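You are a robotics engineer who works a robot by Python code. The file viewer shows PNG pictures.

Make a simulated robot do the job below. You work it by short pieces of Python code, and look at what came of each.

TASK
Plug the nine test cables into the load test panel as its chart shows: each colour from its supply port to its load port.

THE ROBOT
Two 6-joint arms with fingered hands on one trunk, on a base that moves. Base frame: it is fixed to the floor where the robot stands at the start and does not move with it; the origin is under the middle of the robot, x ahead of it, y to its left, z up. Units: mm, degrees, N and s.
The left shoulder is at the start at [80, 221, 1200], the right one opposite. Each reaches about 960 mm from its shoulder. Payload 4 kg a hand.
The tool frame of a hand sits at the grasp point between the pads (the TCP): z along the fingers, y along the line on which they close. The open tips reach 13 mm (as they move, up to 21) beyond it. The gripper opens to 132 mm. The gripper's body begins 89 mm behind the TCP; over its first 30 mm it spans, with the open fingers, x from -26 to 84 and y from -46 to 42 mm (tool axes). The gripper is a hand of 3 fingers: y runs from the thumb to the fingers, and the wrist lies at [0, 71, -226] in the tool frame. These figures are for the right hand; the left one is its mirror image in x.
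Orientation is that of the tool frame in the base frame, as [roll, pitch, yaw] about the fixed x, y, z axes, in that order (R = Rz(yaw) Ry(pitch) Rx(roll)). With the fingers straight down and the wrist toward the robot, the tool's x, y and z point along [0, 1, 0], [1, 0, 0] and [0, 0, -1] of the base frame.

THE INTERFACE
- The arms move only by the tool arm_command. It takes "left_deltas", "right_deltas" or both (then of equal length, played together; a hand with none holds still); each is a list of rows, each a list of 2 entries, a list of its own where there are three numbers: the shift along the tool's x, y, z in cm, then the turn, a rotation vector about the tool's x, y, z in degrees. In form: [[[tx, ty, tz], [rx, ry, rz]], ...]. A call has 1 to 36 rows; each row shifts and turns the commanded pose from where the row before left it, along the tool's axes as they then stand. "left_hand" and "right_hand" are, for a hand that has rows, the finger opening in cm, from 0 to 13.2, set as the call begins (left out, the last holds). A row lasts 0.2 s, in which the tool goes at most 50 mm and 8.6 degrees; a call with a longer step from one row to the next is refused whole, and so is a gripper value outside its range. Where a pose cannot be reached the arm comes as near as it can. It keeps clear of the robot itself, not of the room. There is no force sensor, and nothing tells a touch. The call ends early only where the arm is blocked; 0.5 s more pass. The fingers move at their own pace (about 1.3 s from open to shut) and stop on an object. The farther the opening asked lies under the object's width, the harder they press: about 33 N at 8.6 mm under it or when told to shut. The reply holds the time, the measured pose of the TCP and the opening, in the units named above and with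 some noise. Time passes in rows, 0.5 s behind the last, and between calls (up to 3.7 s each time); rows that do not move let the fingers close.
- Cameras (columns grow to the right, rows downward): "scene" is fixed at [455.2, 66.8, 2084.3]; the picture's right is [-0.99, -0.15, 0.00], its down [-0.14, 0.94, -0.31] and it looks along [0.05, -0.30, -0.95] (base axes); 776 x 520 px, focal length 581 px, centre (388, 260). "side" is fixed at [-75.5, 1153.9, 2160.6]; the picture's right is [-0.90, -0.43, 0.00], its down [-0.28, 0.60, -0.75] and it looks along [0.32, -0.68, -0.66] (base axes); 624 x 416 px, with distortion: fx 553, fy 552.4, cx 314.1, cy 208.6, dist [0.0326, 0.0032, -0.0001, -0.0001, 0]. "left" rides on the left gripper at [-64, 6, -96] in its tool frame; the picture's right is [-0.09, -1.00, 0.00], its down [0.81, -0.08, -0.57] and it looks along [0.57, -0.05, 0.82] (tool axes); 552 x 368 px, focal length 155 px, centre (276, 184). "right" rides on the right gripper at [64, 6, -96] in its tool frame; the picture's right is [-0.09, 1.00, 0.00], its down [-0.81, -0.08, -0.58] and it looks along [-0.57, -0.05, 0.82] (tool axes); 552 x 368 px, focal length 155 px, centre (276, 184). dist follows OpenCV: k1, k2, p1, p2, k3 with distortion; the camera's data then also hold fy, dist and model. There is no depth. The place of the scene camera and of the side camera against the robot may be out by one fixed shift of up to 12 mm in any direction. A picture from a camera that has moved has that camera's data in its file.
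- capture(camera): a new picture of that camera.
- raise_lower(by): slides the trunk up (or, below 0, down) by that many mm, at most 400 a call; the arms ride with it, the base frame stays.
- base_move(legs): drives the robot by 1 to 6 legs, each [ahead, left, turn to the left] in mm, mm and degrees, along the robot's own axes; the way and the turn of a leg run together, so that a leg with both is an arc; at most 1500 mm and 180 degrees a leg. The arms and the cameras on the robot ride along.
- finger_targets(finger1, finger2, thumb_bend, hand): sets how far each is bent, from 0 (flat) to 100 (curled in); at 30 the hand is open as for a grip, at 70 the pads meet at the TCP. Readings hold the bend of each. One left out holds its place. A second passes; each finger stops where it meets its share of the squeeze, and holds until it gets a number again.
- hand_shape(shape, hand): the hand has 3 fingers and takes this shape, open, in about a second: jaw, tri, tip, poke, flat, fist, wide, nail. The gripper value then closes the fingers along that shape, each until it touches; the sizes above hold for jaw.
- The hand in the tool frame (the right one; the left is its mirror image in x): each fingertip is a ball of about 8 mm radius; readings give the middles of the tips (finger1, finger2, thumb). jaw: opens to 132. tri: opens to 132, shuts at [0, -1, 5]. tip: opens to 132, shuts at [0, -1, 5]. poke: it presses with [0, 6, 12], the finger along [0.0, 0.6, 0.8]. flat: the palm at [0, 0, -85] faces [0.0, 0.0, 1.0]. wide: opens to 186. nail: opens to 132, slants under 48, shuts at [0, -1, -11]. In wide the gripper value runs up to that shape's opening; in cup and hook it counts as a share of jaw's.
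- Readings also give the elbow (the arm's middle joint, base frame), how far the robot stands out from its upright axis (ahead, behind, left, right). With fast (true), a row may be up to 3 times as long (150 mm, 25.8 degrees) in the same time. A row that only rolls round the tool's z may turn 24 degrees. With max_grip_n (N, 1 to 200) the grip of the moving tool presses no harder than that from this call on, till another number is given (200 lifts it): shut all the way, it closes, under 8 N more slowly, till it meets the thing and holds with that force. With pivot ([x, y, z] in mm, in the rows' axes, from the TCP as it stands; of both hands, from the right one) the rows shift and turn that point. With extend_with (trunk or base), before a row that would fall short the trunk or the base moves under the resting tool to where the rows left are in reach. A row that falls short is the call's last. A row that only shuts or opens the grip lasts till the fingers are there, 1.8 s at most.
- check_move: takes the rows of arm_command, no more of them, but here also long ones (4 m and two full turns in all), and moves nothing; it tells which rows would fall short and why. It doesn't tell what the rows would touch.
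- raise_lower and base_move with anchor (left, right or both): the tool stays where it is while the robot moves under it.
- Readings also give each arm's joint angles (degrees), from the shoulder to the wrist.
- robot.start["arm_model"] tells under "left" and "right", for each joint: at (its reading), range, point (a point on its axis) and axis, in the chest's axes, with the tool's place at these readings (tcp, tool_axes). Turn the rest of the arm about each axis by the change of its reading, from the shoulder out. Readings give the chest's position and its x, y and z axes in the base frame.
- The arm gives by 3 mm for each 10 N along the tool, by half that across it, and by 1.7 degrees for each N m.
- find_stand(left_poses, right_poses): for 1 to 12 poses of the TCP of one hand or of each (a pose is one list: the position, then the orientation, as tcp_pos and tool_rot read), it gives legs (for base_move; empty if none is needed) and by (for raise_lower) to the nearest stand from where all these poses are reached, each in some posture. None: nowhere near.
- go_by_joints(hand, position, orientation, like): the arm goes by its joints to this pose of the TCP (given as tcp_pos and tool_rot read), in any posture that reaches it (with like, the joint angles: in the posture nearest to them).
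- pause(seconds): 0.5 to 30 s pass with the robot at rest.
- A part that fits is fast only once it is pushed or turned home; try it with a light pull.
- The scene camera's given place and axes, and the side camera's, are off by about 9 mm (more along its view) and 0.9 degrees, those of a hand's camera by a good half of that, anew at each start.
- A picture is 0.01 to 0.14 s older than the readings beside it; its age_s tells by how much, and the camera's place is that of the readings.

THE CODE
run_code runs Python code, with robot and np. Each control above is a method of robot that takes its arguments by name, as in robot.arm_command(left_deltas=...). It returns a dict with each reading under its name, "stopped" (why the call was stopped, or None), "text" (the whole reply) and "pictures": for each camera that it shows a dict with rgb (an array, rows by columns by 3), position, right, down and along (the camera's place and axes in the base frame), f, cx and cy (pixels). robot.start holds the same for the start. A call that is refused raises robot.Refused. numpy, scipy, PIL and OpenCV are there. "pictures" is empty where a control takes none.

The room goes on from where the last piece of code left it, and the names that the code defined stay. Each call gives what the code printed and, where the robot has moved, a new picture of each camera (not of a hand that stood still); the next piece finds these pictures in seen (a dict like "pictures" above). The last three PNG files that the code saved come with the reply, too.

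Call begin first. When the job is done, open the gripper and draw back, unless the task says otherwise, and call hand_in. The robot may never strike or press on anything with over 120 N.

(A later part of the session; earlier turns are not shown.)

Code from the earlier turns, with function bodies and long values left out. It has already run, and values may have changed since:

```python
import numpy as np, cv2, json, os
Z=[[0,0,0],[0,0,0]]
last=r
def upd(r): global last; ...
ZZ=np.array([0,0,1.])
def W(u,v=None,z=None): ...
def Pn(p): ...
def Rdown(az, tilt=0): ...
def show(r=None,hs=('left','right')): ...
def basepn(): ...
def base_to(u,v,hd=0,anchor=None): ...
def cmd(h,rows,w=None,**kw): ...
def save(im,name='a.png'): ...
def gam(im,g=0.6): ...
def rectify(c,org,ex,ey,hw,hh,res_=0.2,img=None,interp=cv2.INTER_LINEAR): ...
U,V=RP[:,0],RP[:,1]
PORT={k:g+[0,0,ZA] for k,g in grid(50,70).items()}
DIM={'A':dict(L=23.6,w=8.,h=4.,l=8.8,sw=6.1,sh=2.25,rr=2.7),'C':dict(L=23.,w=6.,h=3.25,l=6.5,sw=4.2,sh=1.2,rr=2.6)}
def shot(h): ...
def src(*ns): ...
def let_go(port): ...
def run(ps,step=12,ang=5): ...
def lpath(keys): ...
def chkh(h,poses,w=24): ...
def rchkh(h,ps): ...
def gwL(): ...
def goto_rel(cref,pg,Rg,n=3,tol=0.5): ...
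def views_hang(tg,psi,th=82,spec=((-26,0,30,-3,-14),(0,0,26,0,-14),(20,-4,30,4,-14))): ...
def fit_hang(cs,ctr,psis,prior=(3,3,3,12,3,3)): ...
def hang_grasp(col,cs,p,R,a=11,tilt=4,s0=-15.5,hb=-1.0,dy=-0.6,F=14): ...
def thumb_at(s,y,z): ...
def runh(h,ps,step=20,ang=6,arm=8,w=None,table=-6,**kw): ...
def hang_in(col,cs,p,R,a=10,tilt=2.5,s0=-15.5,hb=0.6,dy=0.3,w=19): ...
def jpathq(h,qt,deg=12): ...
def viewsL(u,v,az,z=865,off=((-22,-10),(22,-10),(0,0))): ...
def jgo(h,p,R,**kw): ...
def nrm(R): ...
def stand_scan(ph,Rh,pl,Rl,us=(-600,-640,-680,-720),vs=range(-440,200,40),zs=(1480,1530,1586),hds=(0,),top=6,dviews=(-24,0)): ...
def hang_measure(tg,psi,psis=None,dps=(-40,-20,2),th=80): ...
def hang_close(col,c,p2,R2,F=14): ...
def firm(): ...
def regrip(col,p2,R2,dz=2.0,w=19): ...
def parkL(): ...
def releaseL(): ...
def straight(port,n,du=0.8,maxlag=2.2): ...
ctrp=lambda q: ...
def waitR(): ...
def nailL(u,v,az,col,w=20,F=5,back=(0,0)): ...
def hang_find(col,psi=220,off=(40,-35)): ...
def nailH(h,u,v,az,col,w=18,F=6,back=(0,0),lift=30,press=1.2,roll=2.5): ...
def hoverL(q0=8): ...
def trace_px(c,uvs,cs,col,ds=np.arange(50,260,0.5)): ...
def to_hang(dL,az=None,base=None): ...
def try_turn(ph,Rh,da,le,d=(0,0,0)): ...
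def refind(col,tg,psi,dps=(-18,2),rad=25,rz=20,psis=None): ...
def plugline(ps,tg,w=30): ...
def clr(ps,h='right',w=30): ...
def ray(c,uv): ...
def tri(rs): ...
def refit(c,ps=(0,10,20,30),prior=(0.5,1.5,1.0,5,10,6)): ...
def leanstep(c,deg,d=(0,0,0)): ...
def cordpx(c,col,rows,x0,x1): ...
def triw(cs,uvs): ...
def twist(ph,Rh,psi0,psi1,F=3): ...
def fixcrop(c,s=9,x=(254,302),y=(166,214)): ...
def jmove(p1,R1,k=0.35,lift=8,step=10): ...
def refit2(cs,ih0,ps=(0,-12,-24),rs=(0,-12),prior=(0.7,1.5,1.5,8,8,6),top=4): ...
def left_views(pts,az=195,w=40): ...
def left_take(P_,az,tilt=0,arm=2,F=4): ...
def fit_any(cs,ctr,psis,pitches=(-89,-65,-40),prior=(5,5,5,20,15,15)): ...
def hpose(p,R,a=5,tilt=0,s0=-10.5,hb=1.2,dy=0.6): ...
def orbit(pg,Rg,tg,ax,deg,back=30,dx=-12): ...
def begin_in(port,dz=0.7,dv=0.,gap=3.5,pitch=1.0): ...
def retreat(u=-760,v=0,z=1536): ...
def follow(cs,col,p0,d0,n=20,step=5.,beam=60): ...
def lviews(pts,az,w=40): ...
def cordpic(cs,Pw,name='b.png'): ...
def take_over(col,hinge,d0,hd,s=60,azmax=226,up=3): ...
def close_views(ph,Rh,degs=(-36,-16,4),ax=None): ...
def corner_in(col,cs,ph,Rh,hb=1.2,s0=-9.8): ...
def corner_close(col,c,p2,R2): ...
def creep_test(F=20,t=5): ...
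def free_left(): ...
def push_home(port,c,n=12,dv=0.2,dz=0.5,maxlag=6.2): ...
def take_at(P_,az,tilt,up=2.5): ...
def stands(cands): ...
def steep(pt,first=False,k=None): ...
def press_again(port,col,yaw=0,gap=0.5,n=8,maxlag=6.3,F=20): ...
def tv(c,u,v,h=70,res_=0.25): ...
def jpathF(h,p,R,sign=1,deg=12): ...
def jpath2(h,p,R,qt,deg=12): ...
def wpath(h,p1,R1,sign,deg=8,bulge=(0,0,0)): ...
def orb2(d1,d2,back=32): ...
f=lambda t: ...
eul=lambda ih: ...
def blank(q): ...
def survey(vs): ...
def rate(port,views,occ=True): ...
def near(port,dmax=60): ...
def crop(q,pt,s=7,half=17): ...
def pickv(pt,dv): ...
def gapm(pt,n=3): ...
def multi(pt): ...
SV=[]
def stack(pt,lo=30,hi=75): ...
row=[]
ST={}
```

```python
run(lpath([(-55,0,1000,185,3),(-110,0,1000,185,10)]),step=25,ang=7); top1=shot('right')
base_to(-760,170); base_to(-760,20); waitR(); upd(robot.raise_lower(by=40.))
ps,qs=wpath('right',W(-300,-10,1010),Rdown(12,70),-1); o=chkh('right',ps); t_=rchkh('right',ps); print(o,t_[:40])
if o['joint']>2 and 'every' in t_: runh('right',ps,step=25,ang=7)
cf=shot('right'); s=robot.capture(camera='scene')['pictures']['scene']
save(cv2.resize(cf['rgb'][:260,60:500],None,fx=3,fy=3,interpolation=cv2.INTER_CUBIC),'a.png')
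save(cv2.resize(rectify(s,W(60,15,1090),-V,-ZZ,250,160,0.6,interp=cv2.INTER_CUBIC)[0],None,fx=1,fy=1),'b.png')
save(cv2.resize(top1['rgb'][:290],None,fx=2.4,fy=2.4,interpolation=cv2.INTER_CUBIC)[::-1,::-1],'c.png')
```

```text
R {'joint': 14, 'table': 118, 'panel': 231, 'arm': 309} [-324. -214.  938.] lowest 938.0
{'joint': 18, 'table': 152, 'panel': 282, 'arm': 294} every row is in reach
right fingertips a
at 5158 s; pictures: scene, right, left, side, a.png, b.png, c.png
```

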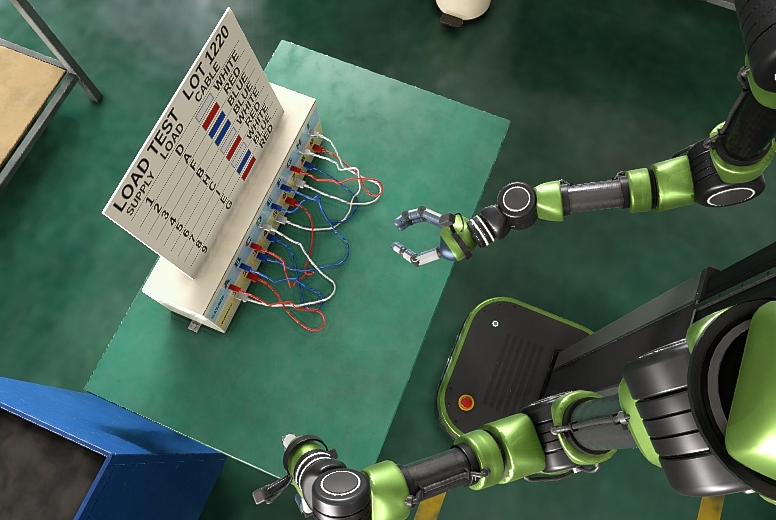

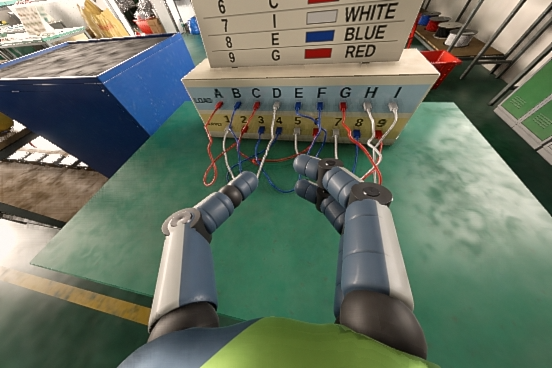

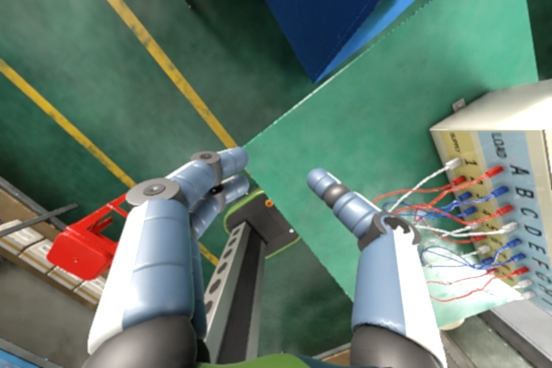

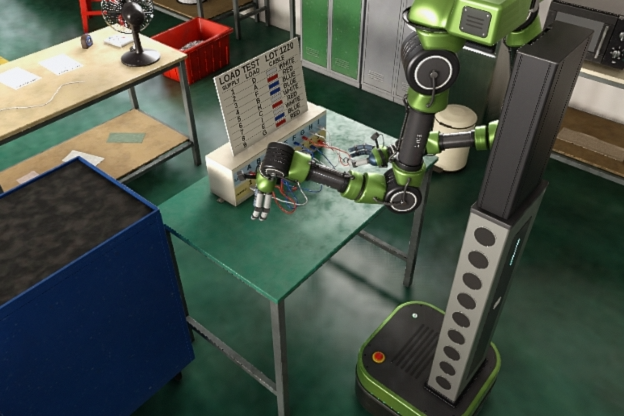

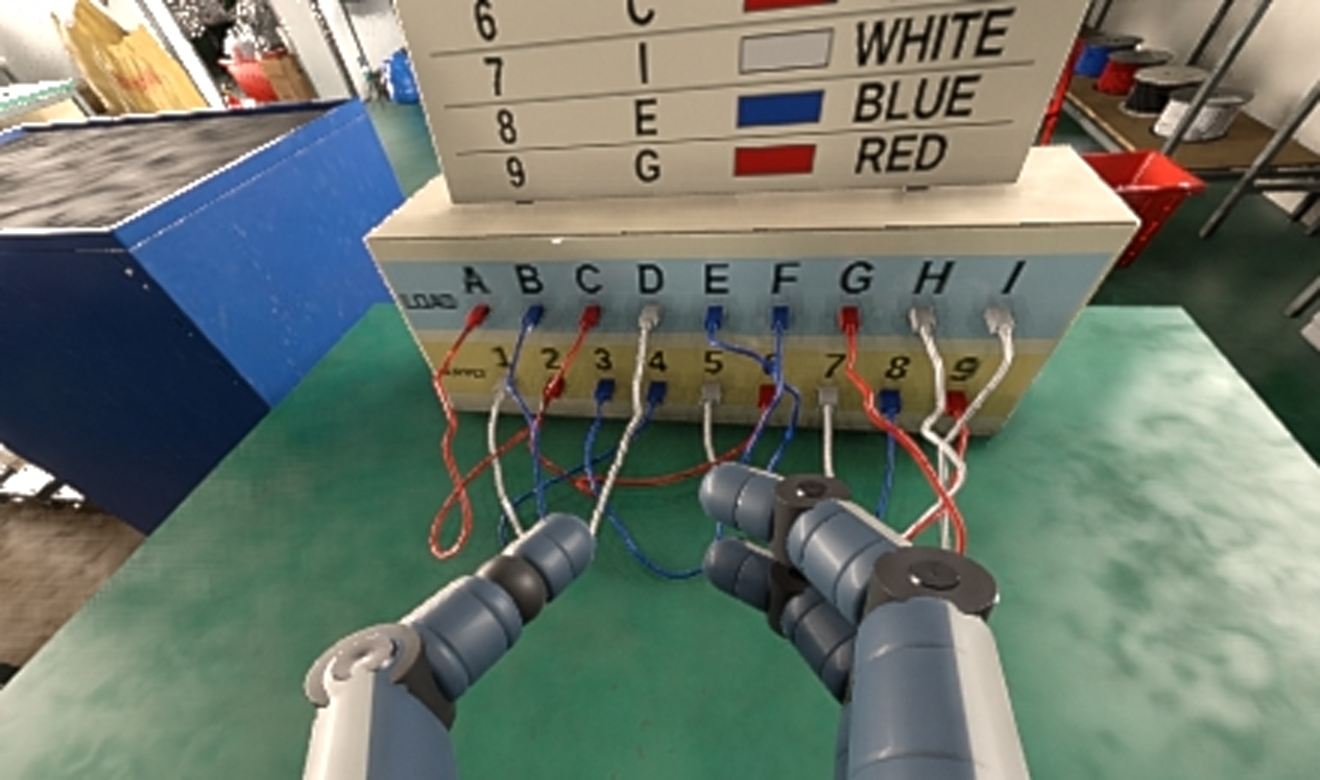

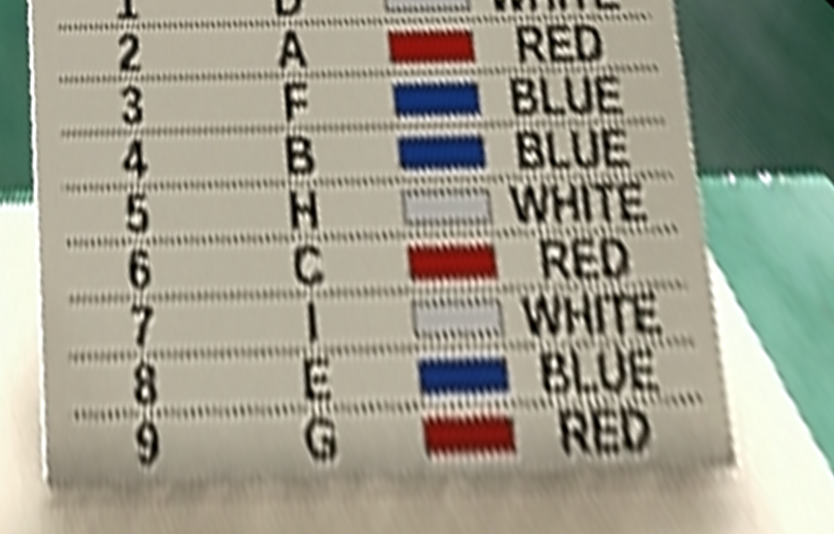

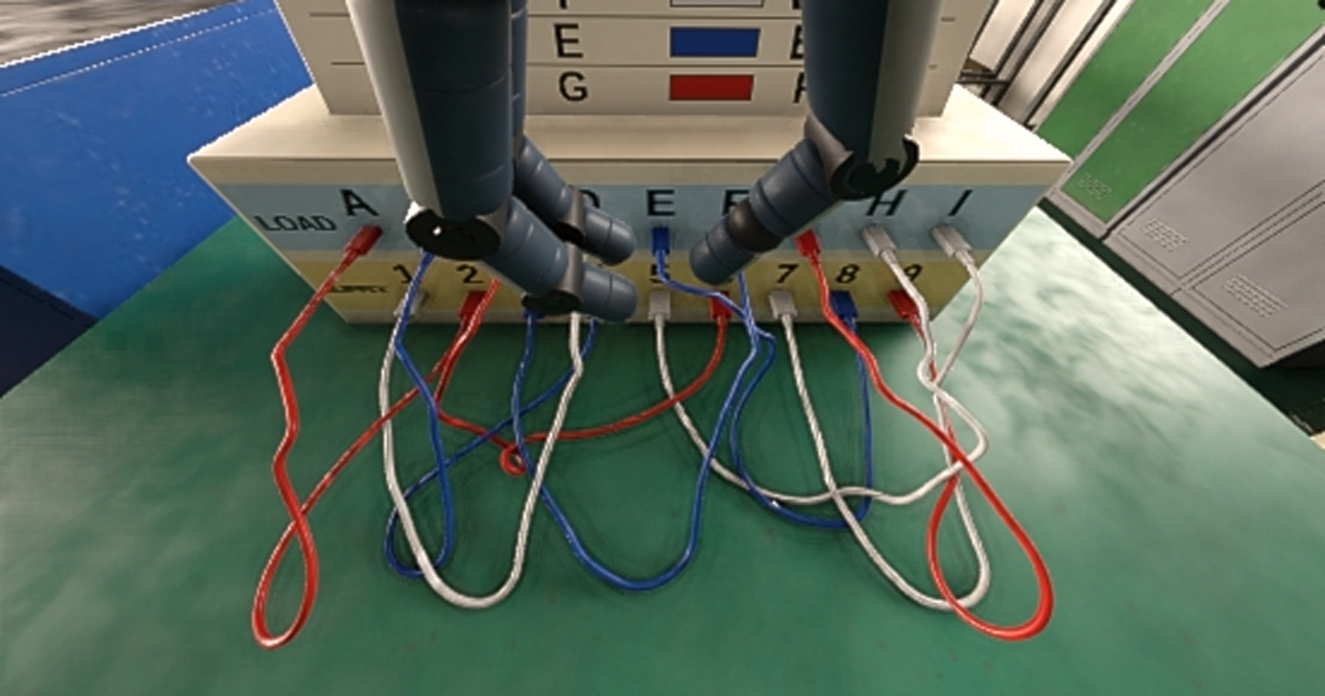

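```python
cmd('right',[Z,Z],w=70,max_grip_n=30); cmd('left',[Z,Z],w=70,max_grip_n=30); base_to(-840,20)
s0=robot.capture(camera='scene')['pictures']['scene']; upd(robot.pause(seconds=20)); s1=robot.capture(camera='scene')['pictures']['scene']; show()
save(np.hstack([cv2.resize(q['rgb'][115:350,205:400],None,fx=3.2,fy=3.2,interpolation=cv2.INTER_CUBIC) for q in (s0,s1)]),'a.png')
```

```text
t 5182.2 stopped None base [-34.5, -174.3, -15.1] chest [-33.8, -175.9, 1586.1]
  left panel [-397.29  468.89 1087.7 ] rot [177.9, 16.2, -147.1] w 69.7 q [39.9, -2.3, 0.0, 115.5, 35.2, -90.9, 100.4]
  right panel [-380.67   -9.46 1010.5 ] rot [179.4, -70.3, -2.4] w 69.8 q [-23.7, -23.2, 0.0, 95.8, 90.1, -29.0, 4.1]
at 5182 s; pictures: scene, right, left, side, a.png
```

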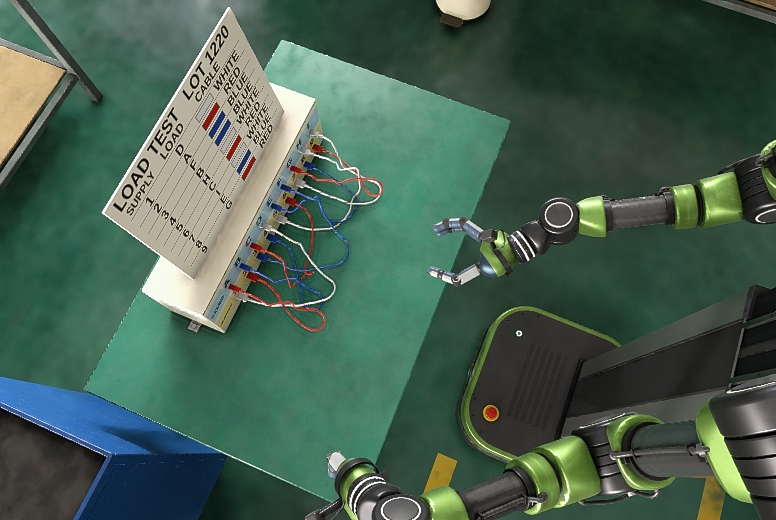

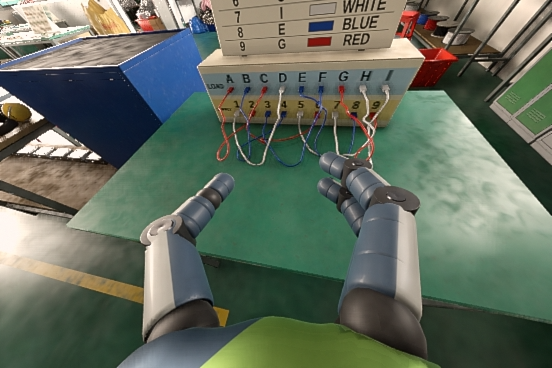

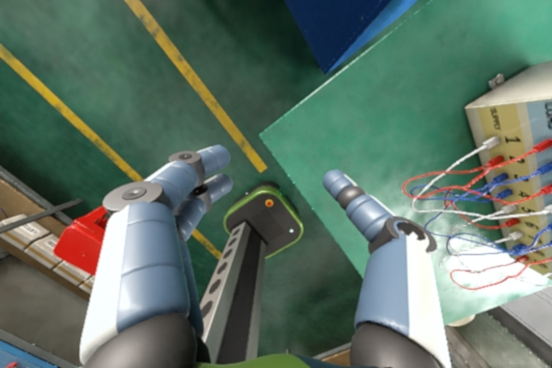

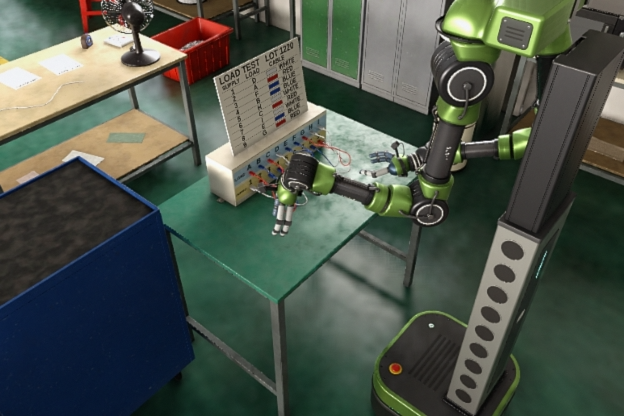

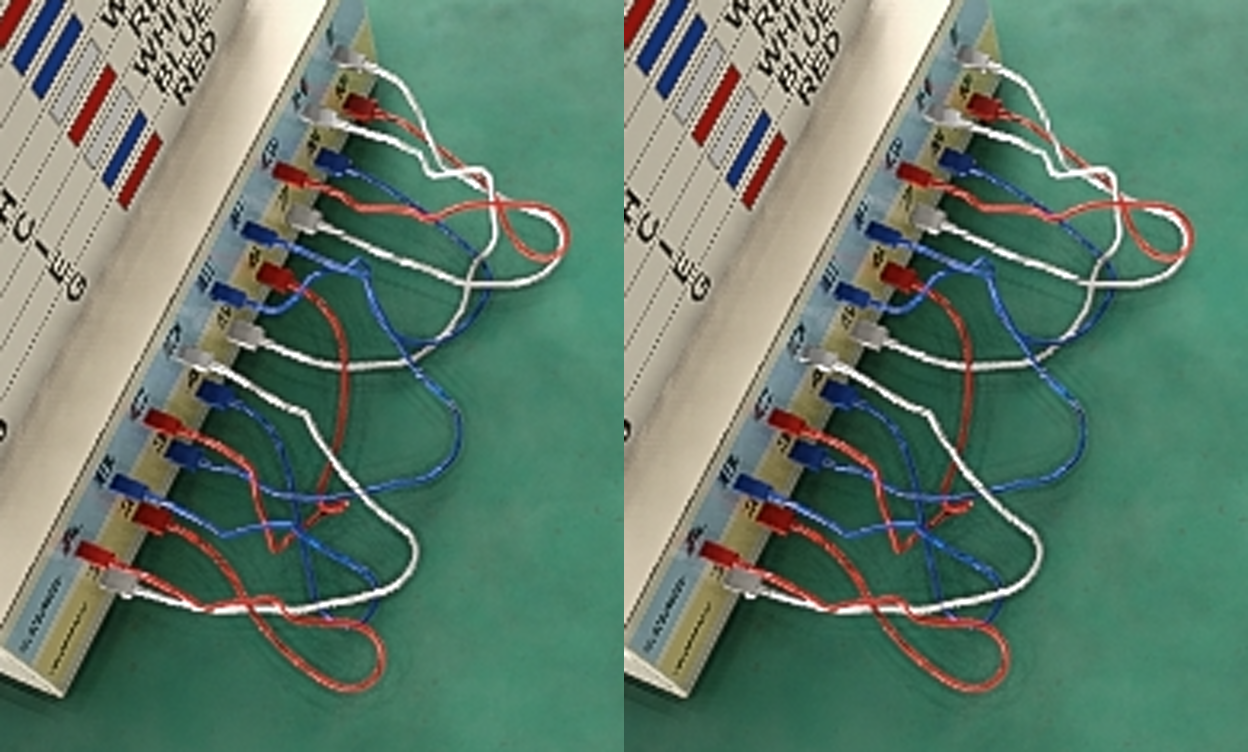

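Request:
hand_in()

```text
Handed in.
```

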